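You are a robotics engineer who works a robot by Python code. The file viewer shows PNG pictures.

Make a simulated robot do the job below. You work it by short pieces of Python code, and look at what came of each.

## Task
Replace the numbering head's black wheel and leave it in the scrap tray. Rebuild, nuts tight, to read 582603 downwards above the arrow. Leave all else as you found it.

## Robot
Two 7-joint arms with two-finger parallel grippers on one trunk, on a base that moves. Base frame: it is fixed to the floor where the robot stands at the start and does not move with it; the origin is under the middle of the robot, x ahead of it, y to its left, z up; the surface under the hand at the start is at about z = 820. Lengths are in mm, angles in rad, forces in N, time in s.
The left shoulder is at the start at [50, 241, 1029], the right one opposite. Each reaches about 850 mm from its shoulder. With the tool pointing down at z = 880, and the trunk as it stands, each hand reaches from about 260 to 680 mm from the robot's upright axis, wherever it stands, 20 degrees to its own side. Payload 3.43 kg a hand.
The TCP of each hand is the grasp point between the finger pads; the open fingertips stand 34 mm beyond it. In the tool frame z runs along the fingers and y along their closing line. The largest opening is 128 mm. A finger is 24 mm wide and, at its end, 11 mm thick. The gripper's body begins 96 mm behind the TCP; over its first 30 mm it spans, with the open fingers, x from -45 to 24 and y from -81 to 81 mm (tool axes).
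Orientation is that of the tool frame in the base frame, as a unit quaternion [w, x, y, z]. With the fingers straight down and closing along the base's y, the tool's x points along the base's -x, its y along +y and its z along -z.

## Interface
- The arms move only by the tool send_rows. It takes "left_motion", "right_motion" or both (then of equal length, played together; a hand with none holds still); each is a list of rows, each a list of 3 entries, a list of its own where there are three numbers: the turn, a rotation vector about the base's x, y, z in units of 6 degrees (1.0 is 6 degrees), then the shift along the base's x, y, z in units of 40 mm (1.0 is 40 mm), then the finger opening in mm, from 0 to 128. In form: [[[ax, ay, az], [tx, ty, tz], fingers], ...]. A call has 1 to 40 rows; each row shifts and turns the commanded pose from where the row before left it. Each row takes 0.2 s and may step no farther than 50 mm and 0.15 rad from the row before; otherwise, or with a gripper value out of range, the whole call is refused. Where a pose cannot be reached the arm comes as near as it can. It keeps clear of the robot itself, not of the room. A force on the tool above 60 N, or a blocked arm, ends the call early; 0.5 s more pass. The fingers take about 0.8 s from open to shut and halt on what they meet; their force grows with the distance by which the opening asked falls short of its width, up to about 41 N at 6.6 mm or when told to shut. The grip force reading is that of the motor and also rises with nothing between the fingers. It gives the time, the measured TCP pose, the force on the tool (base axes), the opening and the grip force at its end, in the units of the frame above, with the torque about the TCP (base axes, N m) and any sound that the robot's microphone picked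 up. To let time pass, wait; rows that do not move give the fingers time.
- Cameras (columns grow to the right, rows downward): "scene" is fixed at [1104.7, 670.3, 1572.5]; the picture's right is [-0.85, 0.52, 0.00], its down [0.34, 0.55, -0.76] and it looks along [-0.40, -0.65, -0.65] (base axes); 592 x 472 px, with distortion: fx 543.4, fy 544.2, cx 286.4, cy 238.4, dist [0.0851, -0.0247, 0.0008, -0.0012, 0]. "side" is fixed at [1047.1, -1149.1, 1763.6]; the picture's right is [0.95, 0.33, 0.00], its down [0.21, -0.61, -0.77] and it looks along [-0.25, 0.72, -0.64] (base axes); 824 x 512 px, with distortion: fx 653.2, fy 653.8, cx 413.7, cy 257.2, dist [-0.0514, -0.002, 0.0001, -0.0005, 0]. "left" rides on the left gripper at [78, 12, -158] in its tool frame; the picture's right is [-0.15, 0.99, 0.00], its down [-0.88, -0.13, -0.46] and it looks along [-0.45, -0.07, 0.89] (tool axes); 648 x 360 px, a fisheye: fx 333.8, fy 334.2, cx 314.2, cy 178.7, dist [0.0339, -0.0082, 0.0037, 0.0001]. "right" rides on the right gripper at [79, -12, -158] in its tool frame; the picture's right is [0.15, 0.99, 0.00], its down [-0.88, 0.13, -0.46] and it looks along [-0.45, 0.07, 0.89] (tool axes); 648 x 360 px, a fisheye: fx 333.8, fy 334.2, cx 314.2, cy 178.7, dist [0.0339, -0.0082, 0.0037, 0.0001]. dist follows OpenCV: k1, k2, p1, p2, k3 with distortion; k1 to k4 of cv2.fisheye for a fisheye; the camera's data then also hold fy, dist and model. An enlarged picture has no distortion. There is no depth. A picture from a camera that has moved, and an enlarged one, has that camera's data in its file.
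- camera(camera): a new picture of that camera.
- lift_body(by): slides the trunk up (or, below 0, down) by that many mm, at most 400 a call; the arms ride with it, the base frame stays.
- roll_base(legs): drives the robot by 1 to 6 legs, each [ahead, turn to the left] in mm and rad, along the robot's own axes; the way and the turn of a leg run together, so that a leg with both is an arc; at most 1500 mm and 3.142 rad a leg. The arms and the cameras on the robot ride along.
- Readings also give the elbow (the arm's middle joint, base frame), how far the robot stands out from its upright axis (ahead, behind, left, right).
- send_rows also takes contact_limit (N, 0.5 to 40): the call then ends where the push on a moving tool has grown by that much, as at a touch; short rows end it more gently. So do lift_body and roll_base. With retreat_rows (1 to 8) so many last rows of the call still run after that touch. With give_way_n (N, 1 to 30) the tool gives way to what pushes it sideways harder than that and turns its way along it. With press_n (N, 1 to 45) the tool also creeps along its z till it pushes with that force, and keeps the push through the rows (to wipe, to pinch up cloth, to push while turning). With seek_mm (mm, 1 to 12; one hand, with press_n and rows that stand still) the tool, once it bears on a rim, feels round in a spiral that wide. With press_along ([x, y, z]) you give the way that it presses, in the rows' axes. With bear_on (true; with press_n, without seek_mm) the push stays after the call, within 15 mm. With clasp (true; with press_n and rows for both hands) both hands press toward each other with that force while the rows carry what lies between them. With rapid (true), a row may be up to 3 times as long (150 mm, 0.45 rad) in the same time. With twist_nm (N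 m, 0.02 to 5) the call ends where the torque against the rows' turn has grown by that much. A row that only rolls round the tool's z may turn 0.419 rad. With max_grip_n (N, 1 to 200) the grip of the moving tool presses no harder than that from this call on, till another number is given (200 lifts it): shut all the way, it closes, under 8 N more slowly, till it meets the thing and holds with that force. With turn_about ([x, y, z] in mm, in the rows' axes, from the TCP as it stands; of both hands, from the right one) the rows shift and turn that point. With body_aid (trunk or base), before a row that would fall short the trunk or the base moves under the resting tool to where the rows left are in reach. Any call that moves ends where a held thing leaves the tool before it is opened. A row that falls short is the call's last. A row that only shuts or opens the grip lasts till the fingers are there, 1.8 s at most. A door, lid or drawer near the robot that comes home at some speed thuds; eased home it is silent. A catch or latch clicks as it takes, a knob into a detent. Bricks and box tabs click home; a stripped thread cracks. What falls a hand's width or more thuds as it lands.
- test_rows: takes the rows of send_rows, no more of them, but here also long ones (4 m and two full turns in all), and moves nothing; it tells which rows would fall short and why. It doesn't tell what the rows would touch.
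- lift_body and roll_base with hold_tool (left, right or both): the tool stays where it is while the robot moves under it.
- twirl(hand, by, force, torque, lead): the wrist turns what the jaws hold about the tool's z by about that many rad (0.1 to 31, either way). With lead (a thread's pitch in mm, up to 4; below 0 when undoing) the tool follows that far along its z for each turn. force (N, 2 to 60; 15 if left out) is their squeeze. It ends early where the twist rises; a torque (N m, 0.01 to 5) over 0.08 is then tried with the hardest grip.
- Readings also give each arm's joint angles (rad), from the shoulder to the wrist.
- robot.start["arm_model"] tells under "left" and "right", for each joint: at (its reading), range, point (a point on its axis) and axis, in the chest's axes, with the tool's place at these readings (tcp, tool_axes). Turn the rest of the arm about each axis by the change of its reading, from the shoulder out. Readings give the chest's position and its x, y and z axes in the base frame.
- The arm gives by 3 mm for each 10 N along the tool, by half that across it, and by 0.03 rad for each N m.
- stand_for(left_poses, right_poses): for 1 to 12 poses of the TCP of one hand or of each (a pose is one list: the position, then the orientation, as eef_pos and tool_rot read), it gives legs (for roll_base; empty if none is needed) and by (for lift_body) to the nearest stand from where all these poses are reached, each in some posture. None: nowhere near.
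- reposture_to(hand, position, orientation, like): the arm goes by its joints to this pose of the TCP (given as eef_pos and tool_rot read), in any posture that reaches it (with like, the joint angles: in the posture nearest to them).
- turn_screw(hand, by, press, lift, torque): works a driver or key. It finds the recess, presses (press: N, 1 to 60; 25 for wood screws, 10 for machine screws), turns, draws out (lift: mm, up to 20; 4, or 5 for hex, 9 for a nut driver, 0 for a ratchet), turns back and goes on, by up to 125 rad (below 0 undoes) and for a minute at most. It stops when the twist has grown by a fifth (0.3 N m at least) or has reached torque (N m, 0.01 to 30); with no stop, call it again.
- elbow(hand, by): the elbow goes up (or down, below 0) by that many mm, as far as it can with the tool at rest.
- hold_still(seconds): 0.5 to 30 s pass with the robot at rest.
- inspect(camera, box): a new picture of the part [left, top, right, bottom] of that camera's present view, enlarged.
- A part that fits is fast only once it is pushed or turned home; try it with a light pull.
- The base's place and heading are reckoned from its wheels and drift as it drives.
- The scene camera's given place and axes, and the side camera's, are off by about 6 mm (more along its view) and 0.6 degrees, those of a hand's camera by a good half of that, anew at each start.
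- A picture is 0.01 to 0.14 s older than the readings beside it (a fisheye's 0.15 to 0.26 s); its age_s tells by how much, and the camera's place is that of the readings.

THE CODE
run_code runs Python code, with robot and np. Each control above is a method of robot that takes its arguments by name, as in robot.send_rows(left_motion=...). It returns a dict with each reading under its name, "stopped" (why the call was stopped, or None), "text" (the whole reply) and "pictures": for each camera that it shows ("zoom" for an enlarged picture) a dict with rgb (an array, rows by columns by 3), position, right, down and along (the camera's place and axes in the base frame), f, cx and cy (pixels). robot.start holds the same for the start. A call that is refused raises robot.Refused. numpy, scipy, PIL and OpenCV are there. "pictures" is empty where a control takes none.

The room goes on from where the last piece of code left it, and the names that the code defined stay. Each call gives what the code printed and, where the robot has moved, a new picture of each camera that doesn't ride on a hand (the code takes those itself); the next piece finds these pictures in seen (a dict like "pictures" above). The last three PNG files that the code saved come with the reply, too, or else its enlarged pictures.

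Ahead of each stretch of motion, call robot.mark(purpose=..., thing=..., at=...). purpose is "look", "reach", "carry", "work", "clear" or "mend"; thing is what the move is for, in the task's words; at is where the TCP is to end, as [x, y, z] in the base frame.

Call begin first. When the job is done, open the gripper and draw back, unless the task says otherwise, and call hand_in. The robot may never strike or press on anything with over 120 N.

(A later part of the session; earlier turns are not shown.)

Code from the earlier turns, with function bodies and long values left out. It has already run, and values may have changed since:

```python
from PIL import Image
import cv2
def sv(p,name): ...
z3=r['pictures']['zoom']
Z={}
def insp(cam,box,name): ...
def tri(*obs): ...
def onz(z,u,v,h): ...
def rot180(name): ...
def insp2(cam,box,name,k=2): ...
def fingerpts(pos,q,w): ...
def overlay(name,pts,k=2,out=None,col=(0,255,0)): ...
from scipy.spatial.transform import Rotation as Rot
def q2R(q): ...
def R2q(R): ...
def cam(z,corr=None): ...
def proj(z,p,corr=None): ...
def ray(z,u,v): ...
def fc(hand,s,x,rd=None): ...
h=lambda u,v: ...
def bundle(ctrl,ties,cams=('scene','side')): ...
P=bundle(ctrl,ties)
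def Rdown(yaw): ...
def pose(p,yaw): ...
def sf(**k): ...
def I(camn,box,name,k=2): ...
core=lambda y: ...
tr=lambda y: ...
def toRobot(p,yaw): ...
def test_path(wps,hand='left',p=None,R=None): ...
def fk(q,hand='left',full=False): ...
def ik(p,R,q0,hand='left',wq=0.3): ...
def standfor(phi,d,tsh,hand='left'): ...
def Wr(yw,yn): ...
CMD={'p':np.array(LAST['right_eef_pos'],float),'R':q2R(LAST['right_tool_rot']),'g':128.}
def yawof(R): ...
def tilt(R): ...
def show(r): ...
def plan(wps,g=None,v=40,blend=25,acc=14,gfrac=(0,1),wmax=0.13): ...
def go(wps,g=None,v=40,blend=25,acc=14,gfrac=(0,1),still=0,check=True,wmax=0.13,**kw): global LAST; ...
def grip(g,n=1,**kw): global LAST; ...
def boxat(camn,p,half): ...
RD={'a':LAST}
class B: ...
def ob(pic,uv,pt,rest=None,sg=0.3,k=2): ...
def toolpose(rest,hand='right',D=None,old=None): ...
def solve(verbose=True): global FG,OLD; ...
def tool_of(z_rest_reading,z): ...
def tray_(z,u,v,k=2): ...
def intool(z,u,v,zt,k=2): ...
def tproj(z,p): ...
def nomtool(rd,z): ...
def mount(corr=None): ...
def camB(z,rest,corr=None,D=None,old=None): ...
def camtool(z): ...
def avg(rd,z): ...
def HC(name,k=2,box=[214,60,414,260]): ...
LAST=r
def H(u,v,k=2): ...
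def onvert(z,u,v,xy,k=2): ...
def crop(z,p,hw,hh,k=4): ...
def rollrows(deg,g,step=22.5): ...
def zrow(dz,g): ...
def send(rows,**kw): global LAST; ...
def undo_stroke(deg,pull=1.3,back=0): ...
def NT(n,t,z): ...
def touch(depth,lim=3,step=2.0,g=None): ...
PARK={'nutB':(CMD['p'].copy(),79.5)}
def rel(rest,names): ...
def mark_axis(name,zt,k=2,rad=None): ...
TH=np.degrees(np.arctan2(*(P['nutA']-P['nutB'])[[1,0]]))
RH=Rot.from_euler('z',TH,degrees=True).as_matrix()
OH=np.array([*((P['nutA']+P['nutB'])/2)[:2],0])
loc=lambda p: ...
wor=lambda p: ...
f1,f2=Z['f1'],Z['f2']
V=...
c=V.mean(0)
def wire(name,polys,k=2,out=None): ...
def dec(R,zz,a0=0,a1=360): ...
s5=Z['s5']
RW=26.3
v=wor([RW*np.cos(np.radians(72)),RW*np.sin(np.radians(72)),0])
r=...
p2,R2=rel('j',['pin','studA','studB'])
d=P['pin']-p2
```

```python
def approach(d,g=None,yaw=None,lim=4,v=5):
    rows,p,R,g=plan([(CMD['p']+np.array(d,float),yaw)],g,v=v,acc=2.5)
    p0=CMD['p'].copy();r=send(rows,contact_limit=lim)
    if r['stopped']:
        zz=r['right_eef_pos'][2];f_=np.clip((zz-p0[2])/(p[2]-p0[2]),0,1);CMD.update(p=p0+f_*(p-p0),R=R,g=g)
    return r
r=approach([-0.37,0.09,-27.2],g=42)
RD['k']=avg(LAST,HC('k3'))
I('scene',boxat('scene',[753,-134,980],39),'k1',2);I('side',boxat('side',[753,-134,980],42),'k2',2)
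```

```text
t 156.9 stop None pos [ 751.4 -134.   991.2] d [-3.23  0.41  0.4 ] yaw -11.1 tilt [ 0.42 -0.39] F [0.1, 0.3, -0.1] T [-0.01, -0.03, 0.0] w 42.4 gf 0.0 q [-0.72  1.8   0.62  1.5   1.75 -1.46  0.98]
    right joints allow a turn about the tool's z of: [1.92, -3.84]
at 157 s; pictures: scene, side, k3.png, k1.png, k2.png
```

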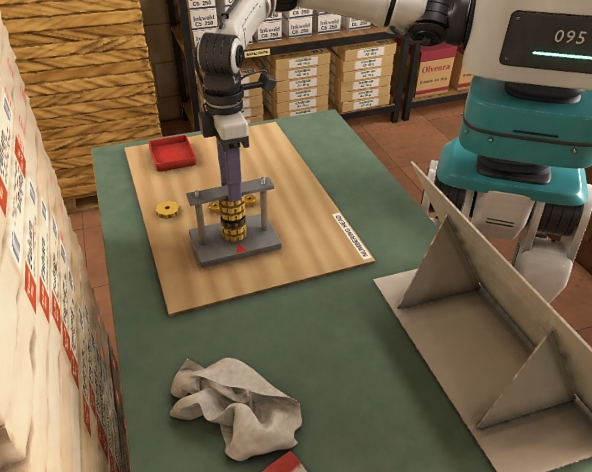

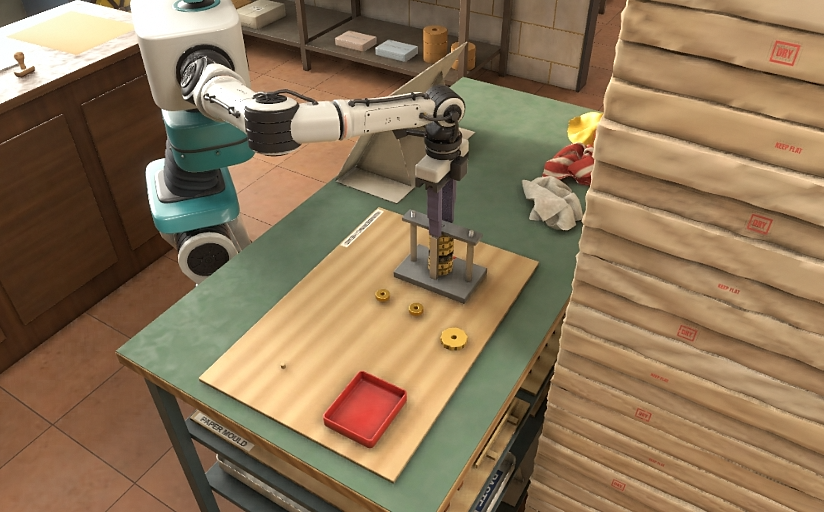

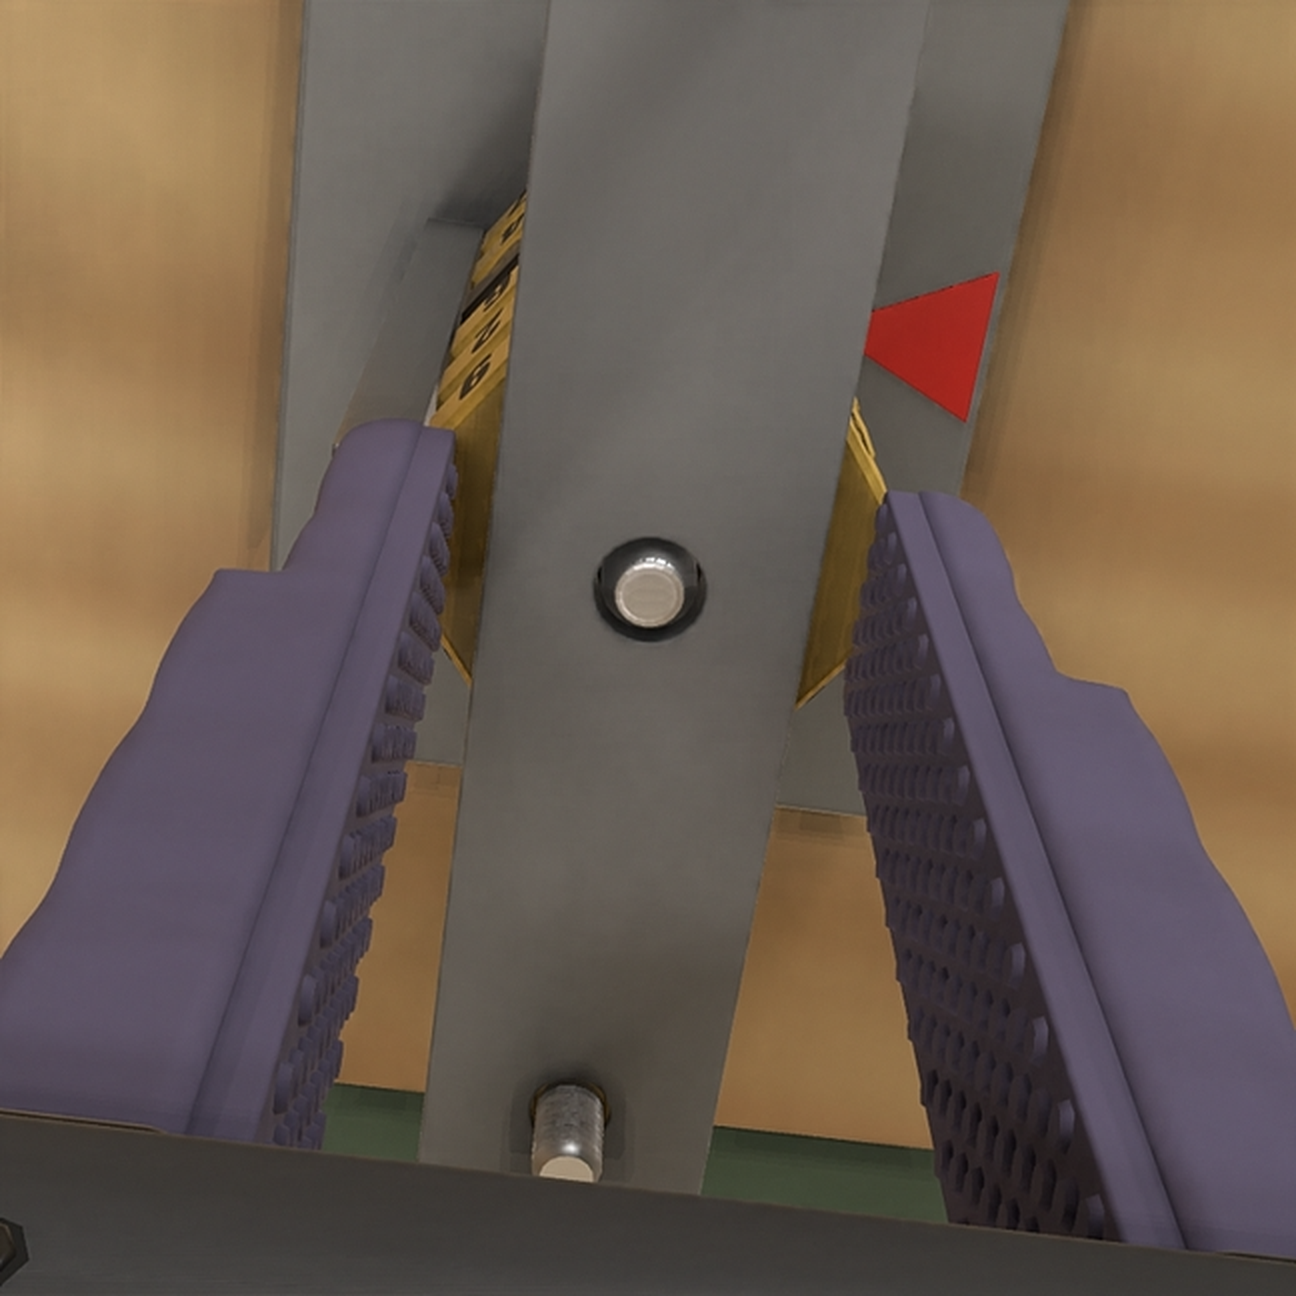

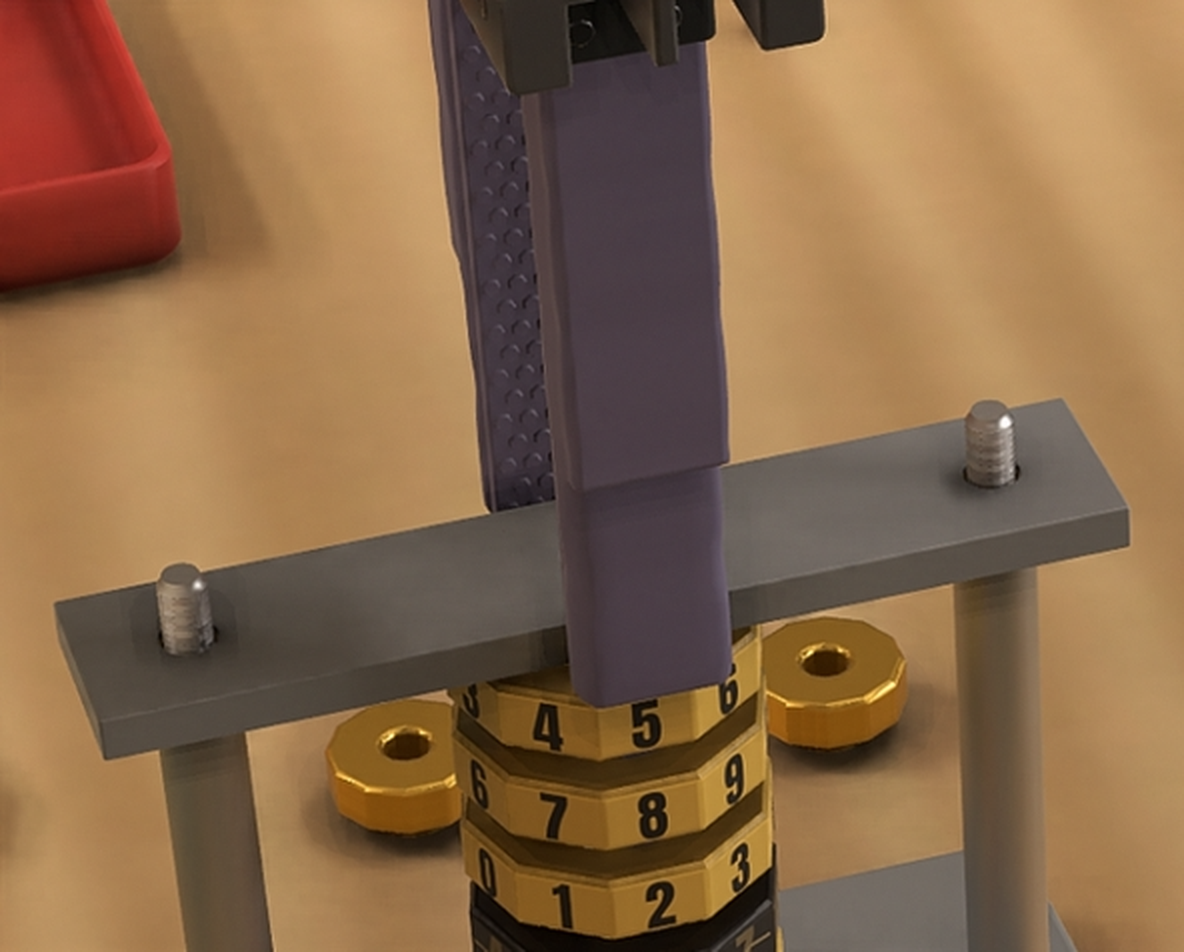

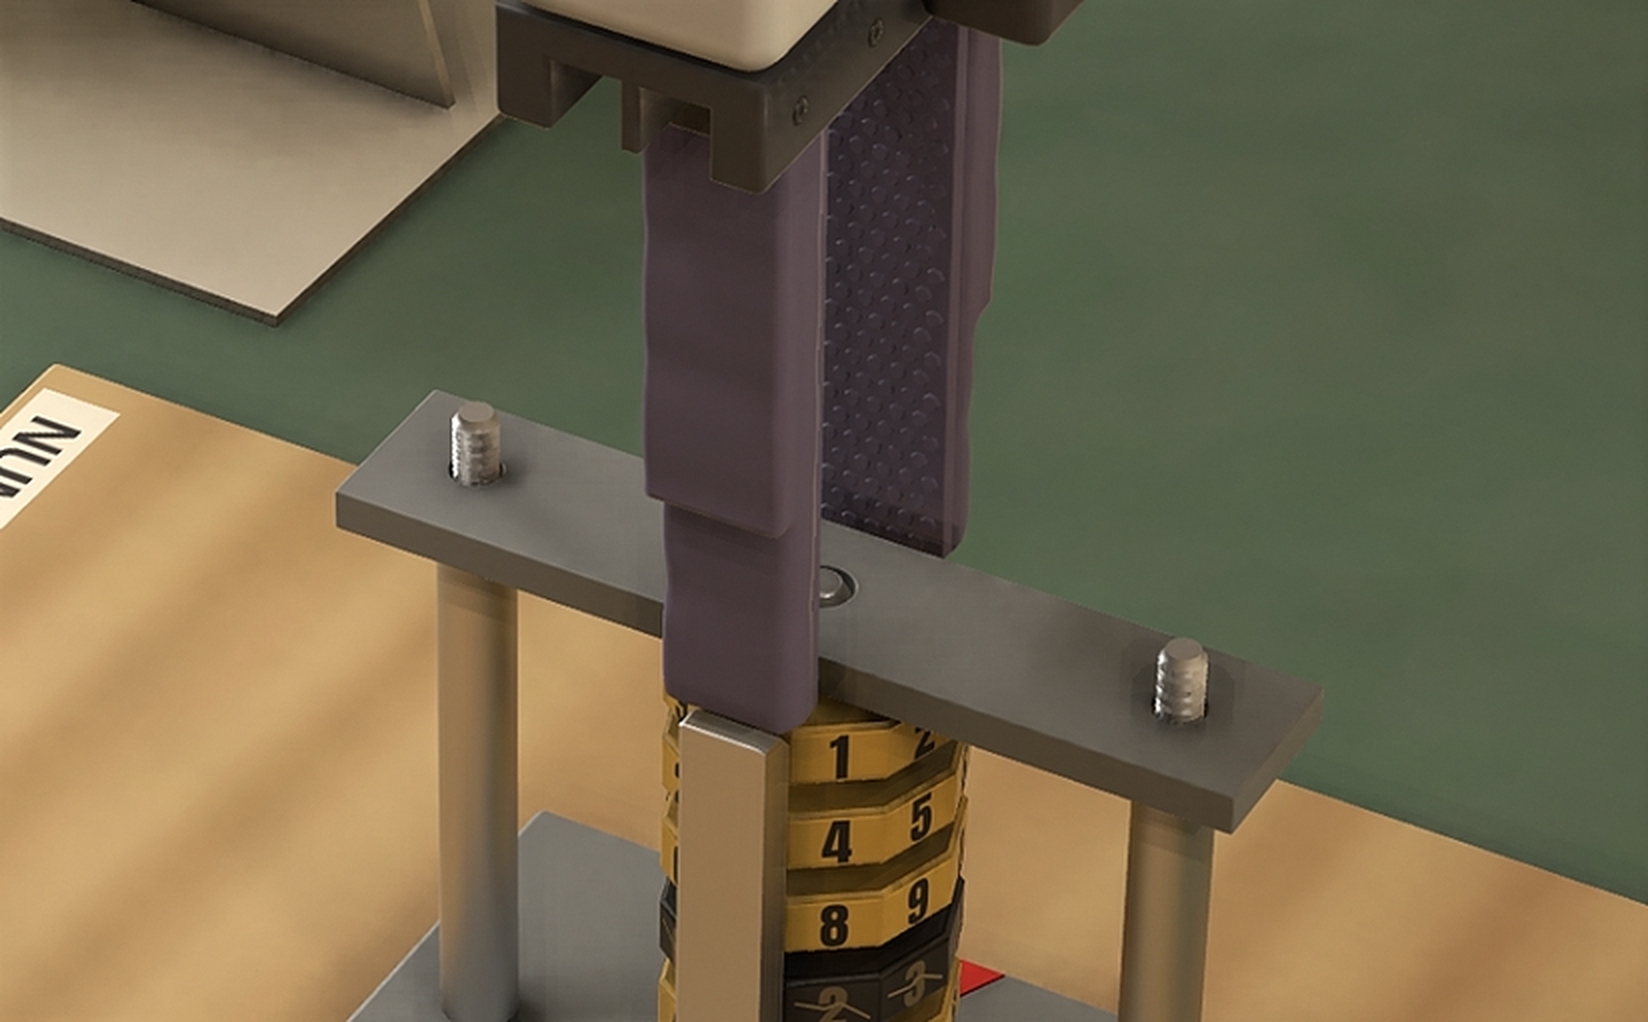

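```python
print(intool(Z['k3'],648,594,RD['k']['right_eef_pos'][2]-965.7),RD['k']['right_eef_pos'])
pBr_cmd=CMD['p'].copy()
r=send(zrow(0,0)*3)
kk=HC('k4')
PBr=NT(405,-240,866)
robot.mark(purpose="carry",thing="bridge",at=[float(a) for a in PBr])
r=send(zrow(2,0)+zrow(4,0)*6+zrow(0,0)*2,contact_limit=14)
RD['l']=avg(LAST,HC('l3'))
I('scene',boxat('scene',[753,-134,980],39),'l1',2)
```

```text
[ 0.09 -0.86 25.25] [np.float64(752.1204362298549), np.float64(-133.45294135417743), np.float64(990.9465298464756)]
t 158.1 stop None pos [ 751.3 -134.3  991.1] d [-3.33  0.11  0.3 ] yaw -11.1 tilt [ 0.42 -0.39] F [0.8, -1.0, 0.2] T [0.02, 0.17, 0.02] w 33.8 gf 41.1 q [-0.71  1.8   0.62  1.51  1.75 -1.47  0.98]
    right_mean force: [-0.12, -0.26, 0.35] | right joints allow a turn about the tool's z of: [1.92, -3.84]
t 160.1 stop None pos [ 753.4 -134.6 1016.4] d [-1.23 -0.19 -0.4 ] yaw -11.1 tilt [ 0.42 -0.39] F [0.0, 0.6, -3.7] T [0.02, -0.01, 0.0] w 33.8 gf 41.1 q [-0.66  1.81  0.63  1.49  1.76 -1.53  0.97]
    right_mean force: [0.52, -0.58, -3.04] | right joints allow a turn about the tool's z of: [2.094, -3.84]
at 160 s; pictures: scene, side, k4.png, l3.png, l1.png
```

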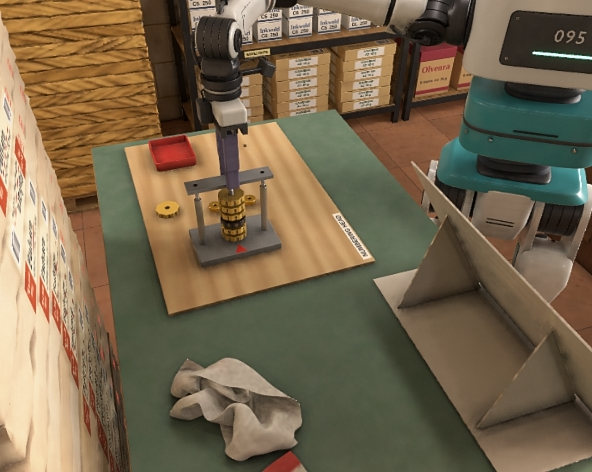

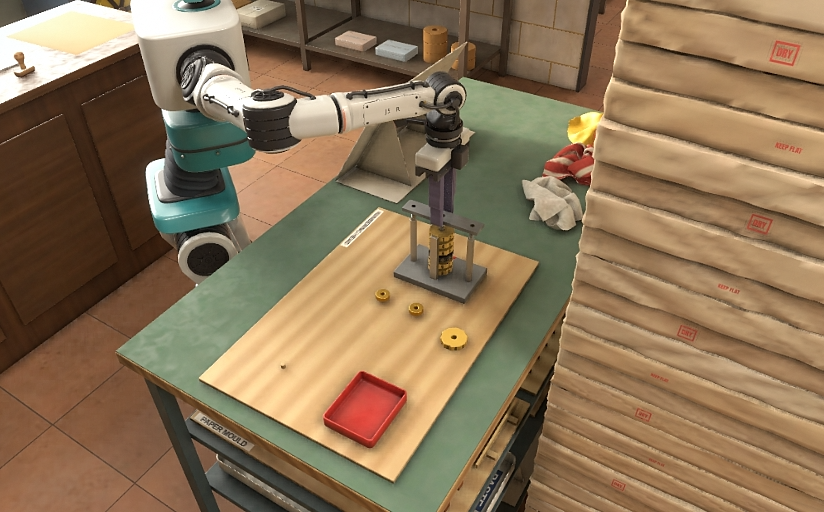

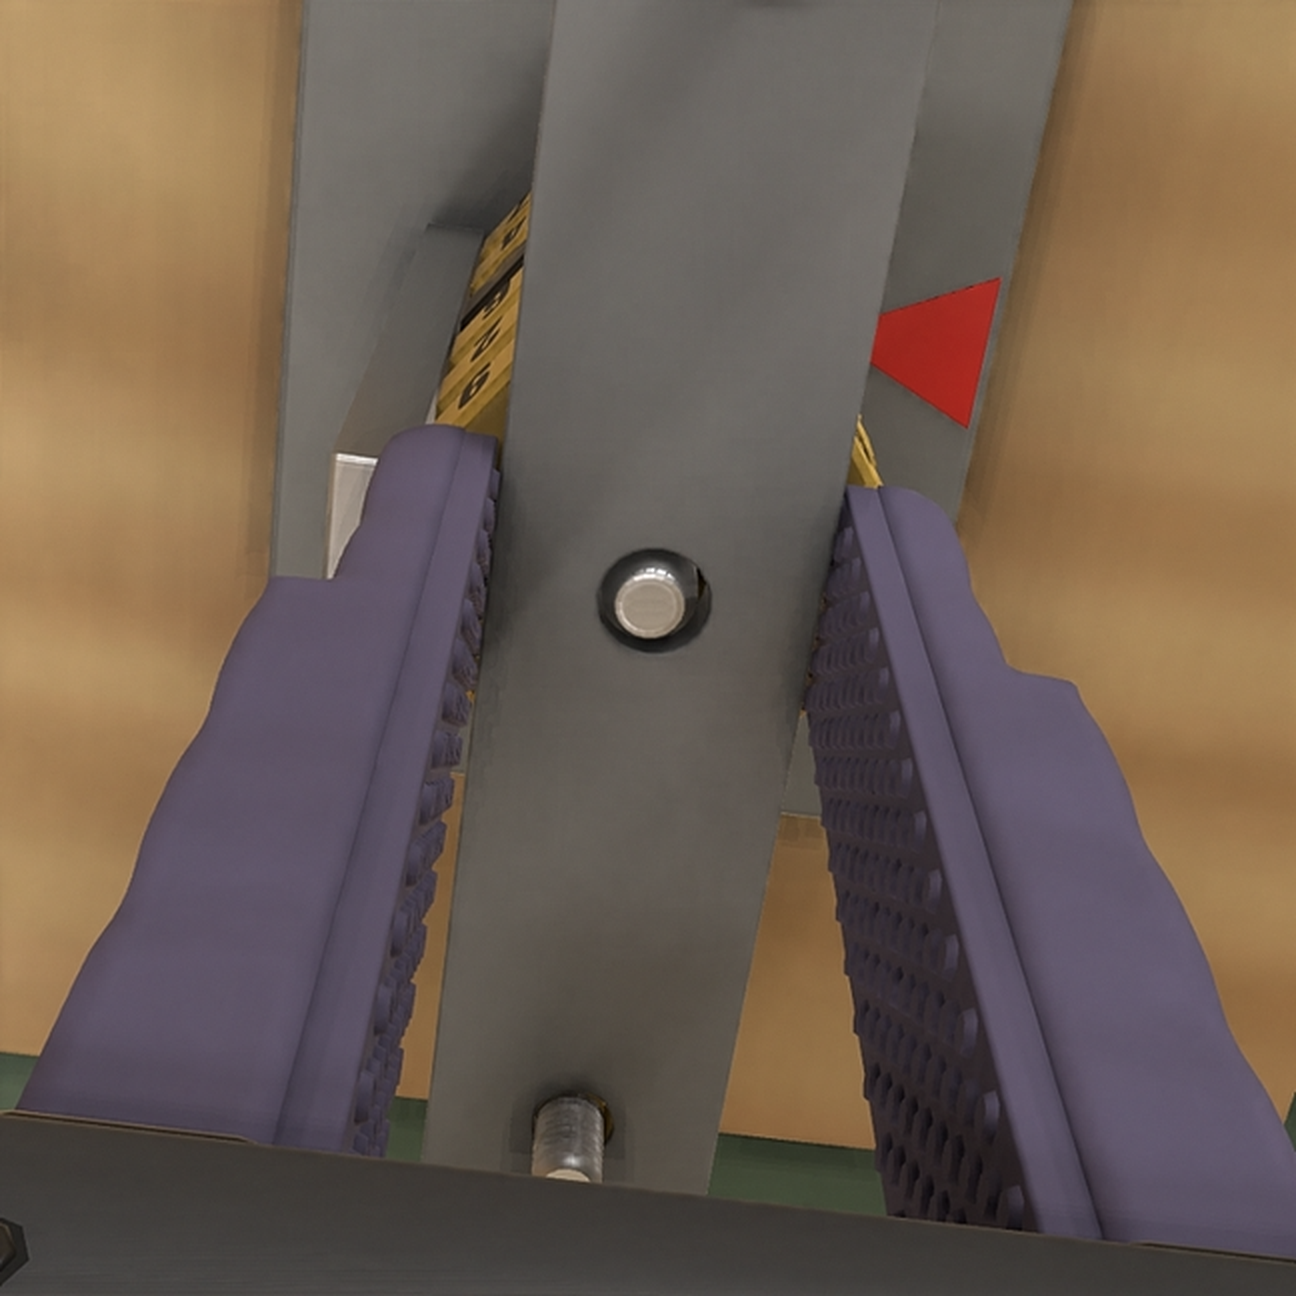

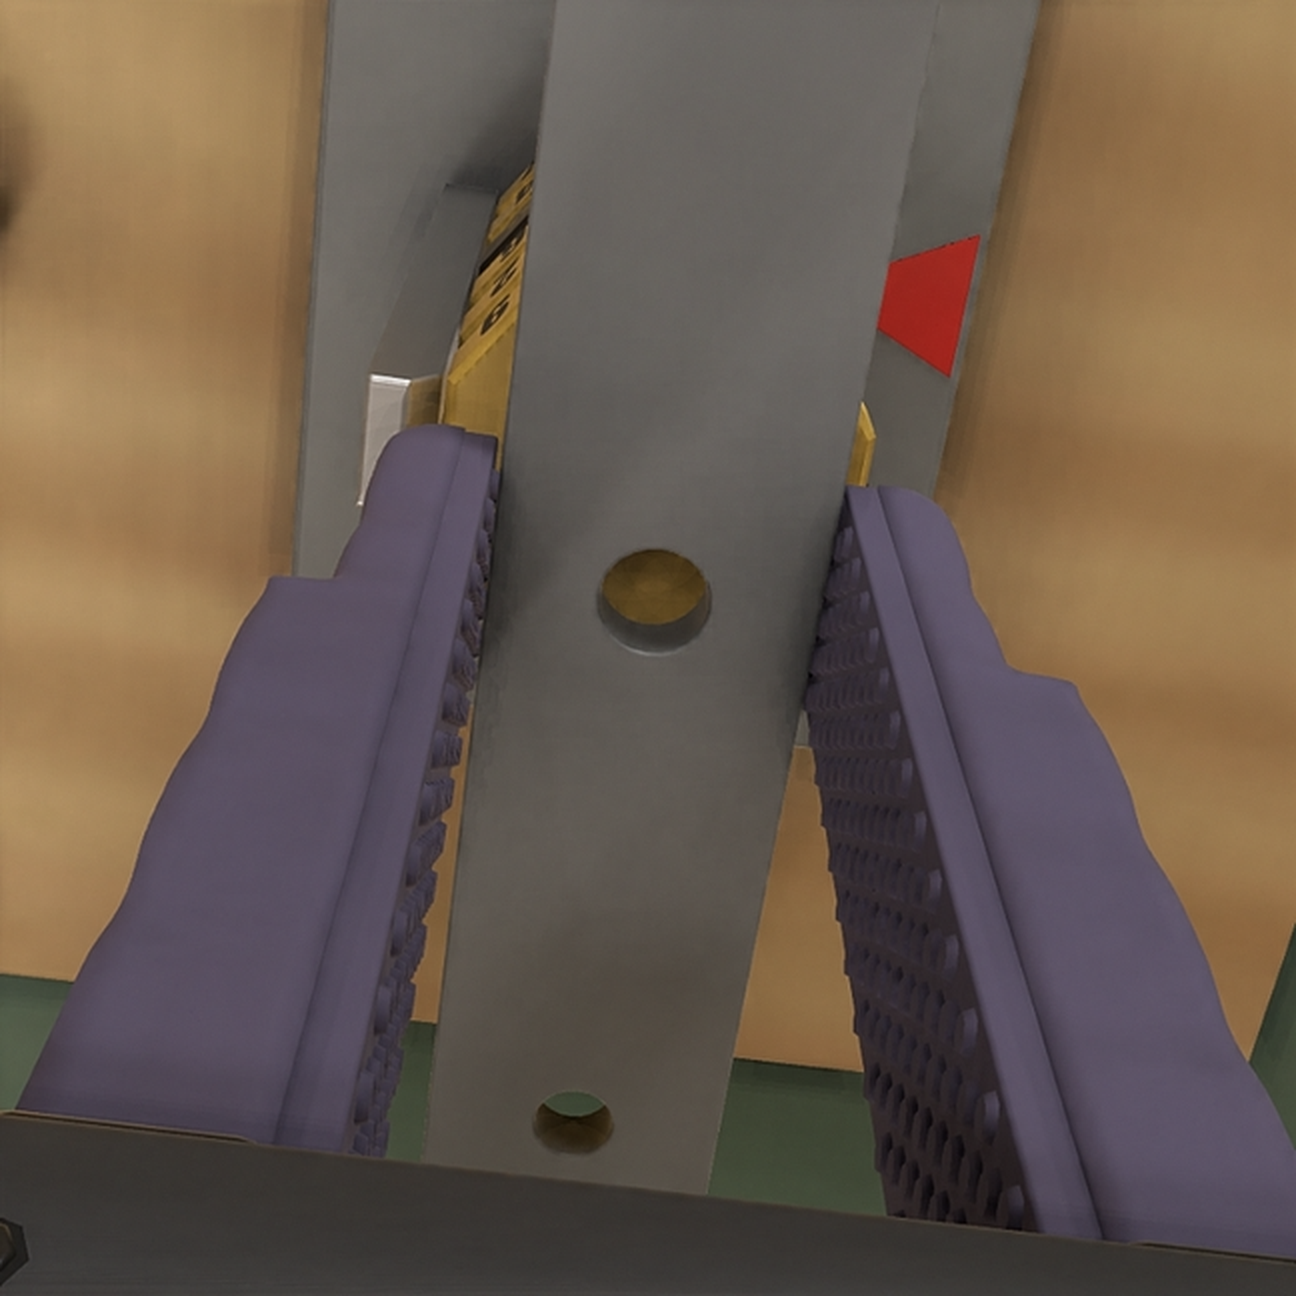

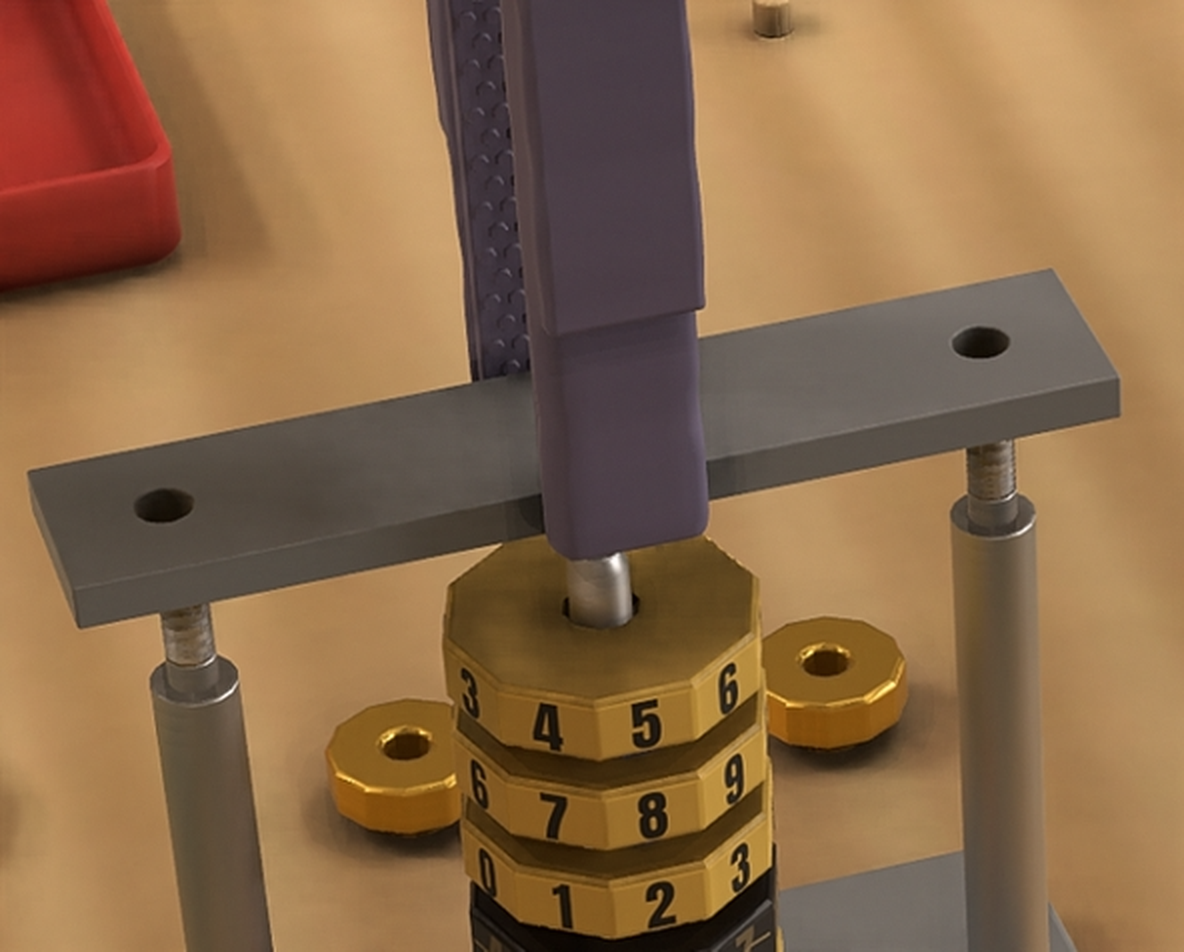

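```python
ref_bridge={'cmd':CMD['p'].copy()}
r=go([(CMD['p']+[0,0,14],None),(NT(420,-170,1020),None),(NT(405,-240,930),None),(NT(405,-240,872),None)],blend=[10,70,40])
r=touch(13,lim=4);PARK['bridge']=(CMD['p'].copy(),TH)
HC('m3',1.5);I('side',boxat('side',NT(405,-240,850),60),'m2',1.5)
```

```text
t 163.5 stop None pos [ 667.2 -384.7  874.3] d [-0.63  0.38  2.3 ] yaw -11.1 tilt [ 0.42 -0.39] F [0.1, -0.8, -3.3] T [0.0, 0.02, 0.02] w 33.8 gf 41.2 q [-0.81  0.96  1.04  1.56  1.17 -1.68  0.38]
    right joints allow a turn about the tool's z of: [2.793, -3.316]
t 165.4 stop stopped in row 7 (right hand): the force on the tool changed by as much as was asked; the commanded pose now lies on the row's line, as far along as the tool got pos [ 666.4 -384.8  863.6] d [-1.43  0.28 -8.4 ] yaw -11.1 tilt [ 0.42 -0.39] F [-0.4, 0.2, -2.3] T [-0.02, -0.01, 0.01] w 33.8 gf 41.3 q [-0.8   0.95  1.02  1.55  1.16 -1.66  0.37]
    right joints allow a turn about the tool's z of: [2.793, -3.316] | stopped in row 7 (right hand): the force on the tool changed by as much as was asked; the commanded pose now lies on the row's line, as far along as the tool got
at 165 s; pictures: scene, side, m3.png, m2.png
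```

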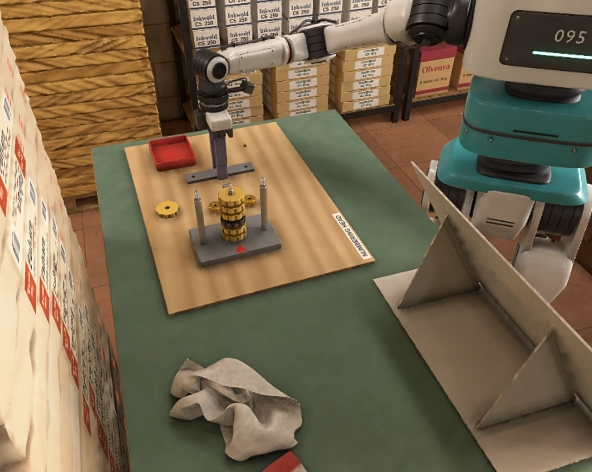

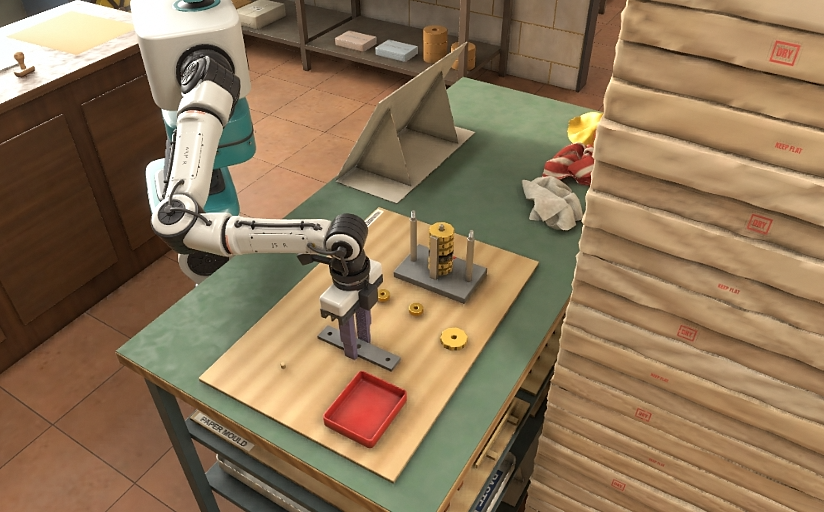

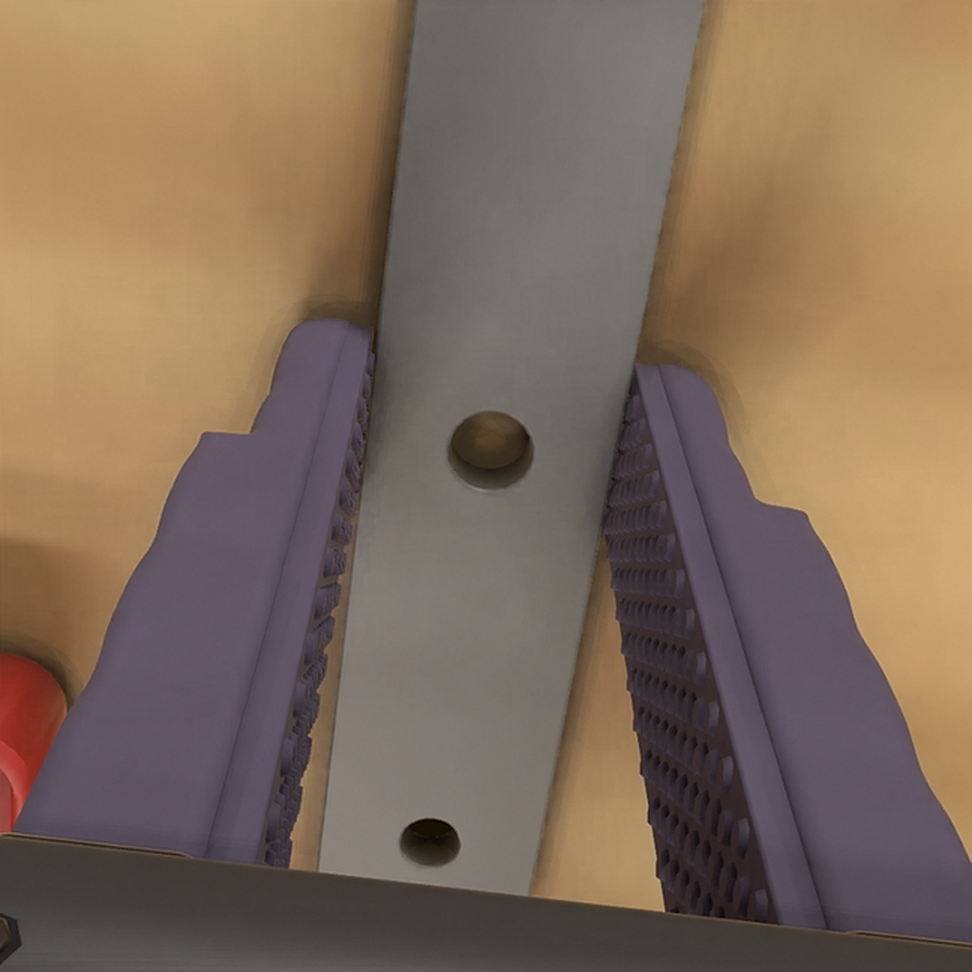

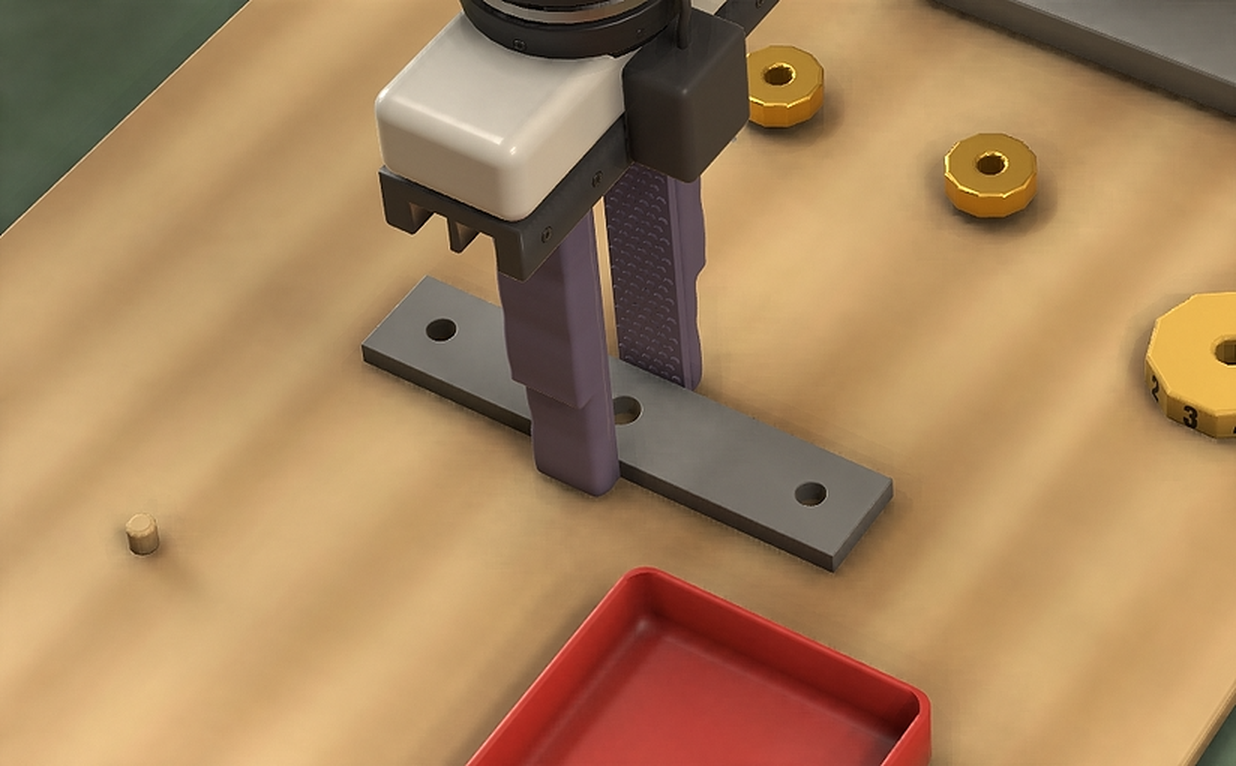

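```python
print(LAST['right_elbow'])
robot.mark(purpose="clear",thing="bridge",at=[668,-385,900])
r=send(zrow(0,46))
YW=TH+72
robot.mark(purpose="reach",thing="three wheels above the black wheel",at=[753,-134,943])
r=go([(CMD['p']+[0,0,50],None),(NT(425,-90,1030),35),([754.8,-134.3,1045],YW),([754.8,-134.3,1008],YW)],g=62,blend=[25,60,25],gfrac=(.1,1))
print(r['right_elbow'])
RD['n']=avg(LAST,HC('n3'))
I('scene',boxat('scene',[753,-134,960],39),'n1',2);I('side',boxat('side',[753,-134,960],42),'n2',2)
```

```text
[364.9, -421.2, 1078.3]
t 166.4 stop None pos [ 666.4 -384.8  863.6] d [-1.43  0.28  0.5 ] yaw -11.1 tilt [ 0.42 -0.39] F [-0.4, 0.1, 0.1] T [-0.01, 0.03, -0.02] w 46.1 gf 0.1 q [-0.8   0.95  1.02  1.55  1.16 -1.66  0.37]
    right_mean force: [-0.02, -0.04, -0.5] | right joints allow a turn about the tool's z of: [2.793, -3.316]
t 169.6 stop None pos [ 752.7 -132.1 1010. ] d [-2.1  2.2  2. ] yaw 60.9 tilt [0.4  0.23] F [0.4, 1.0, 0.1] T [-0.03, 0.01, 0.03] w 61.9 gf 0.0 q [-0.86  1.78  0.85  1.48  1.72 -1.56 -0.28]
    right joints allow a turn about the tool's z of: [3.316, -2.618]
[524.8, -329.3, 1242.4]
at 170 s; pictures: scene, side, n3.png, n1.png, n2.png
```

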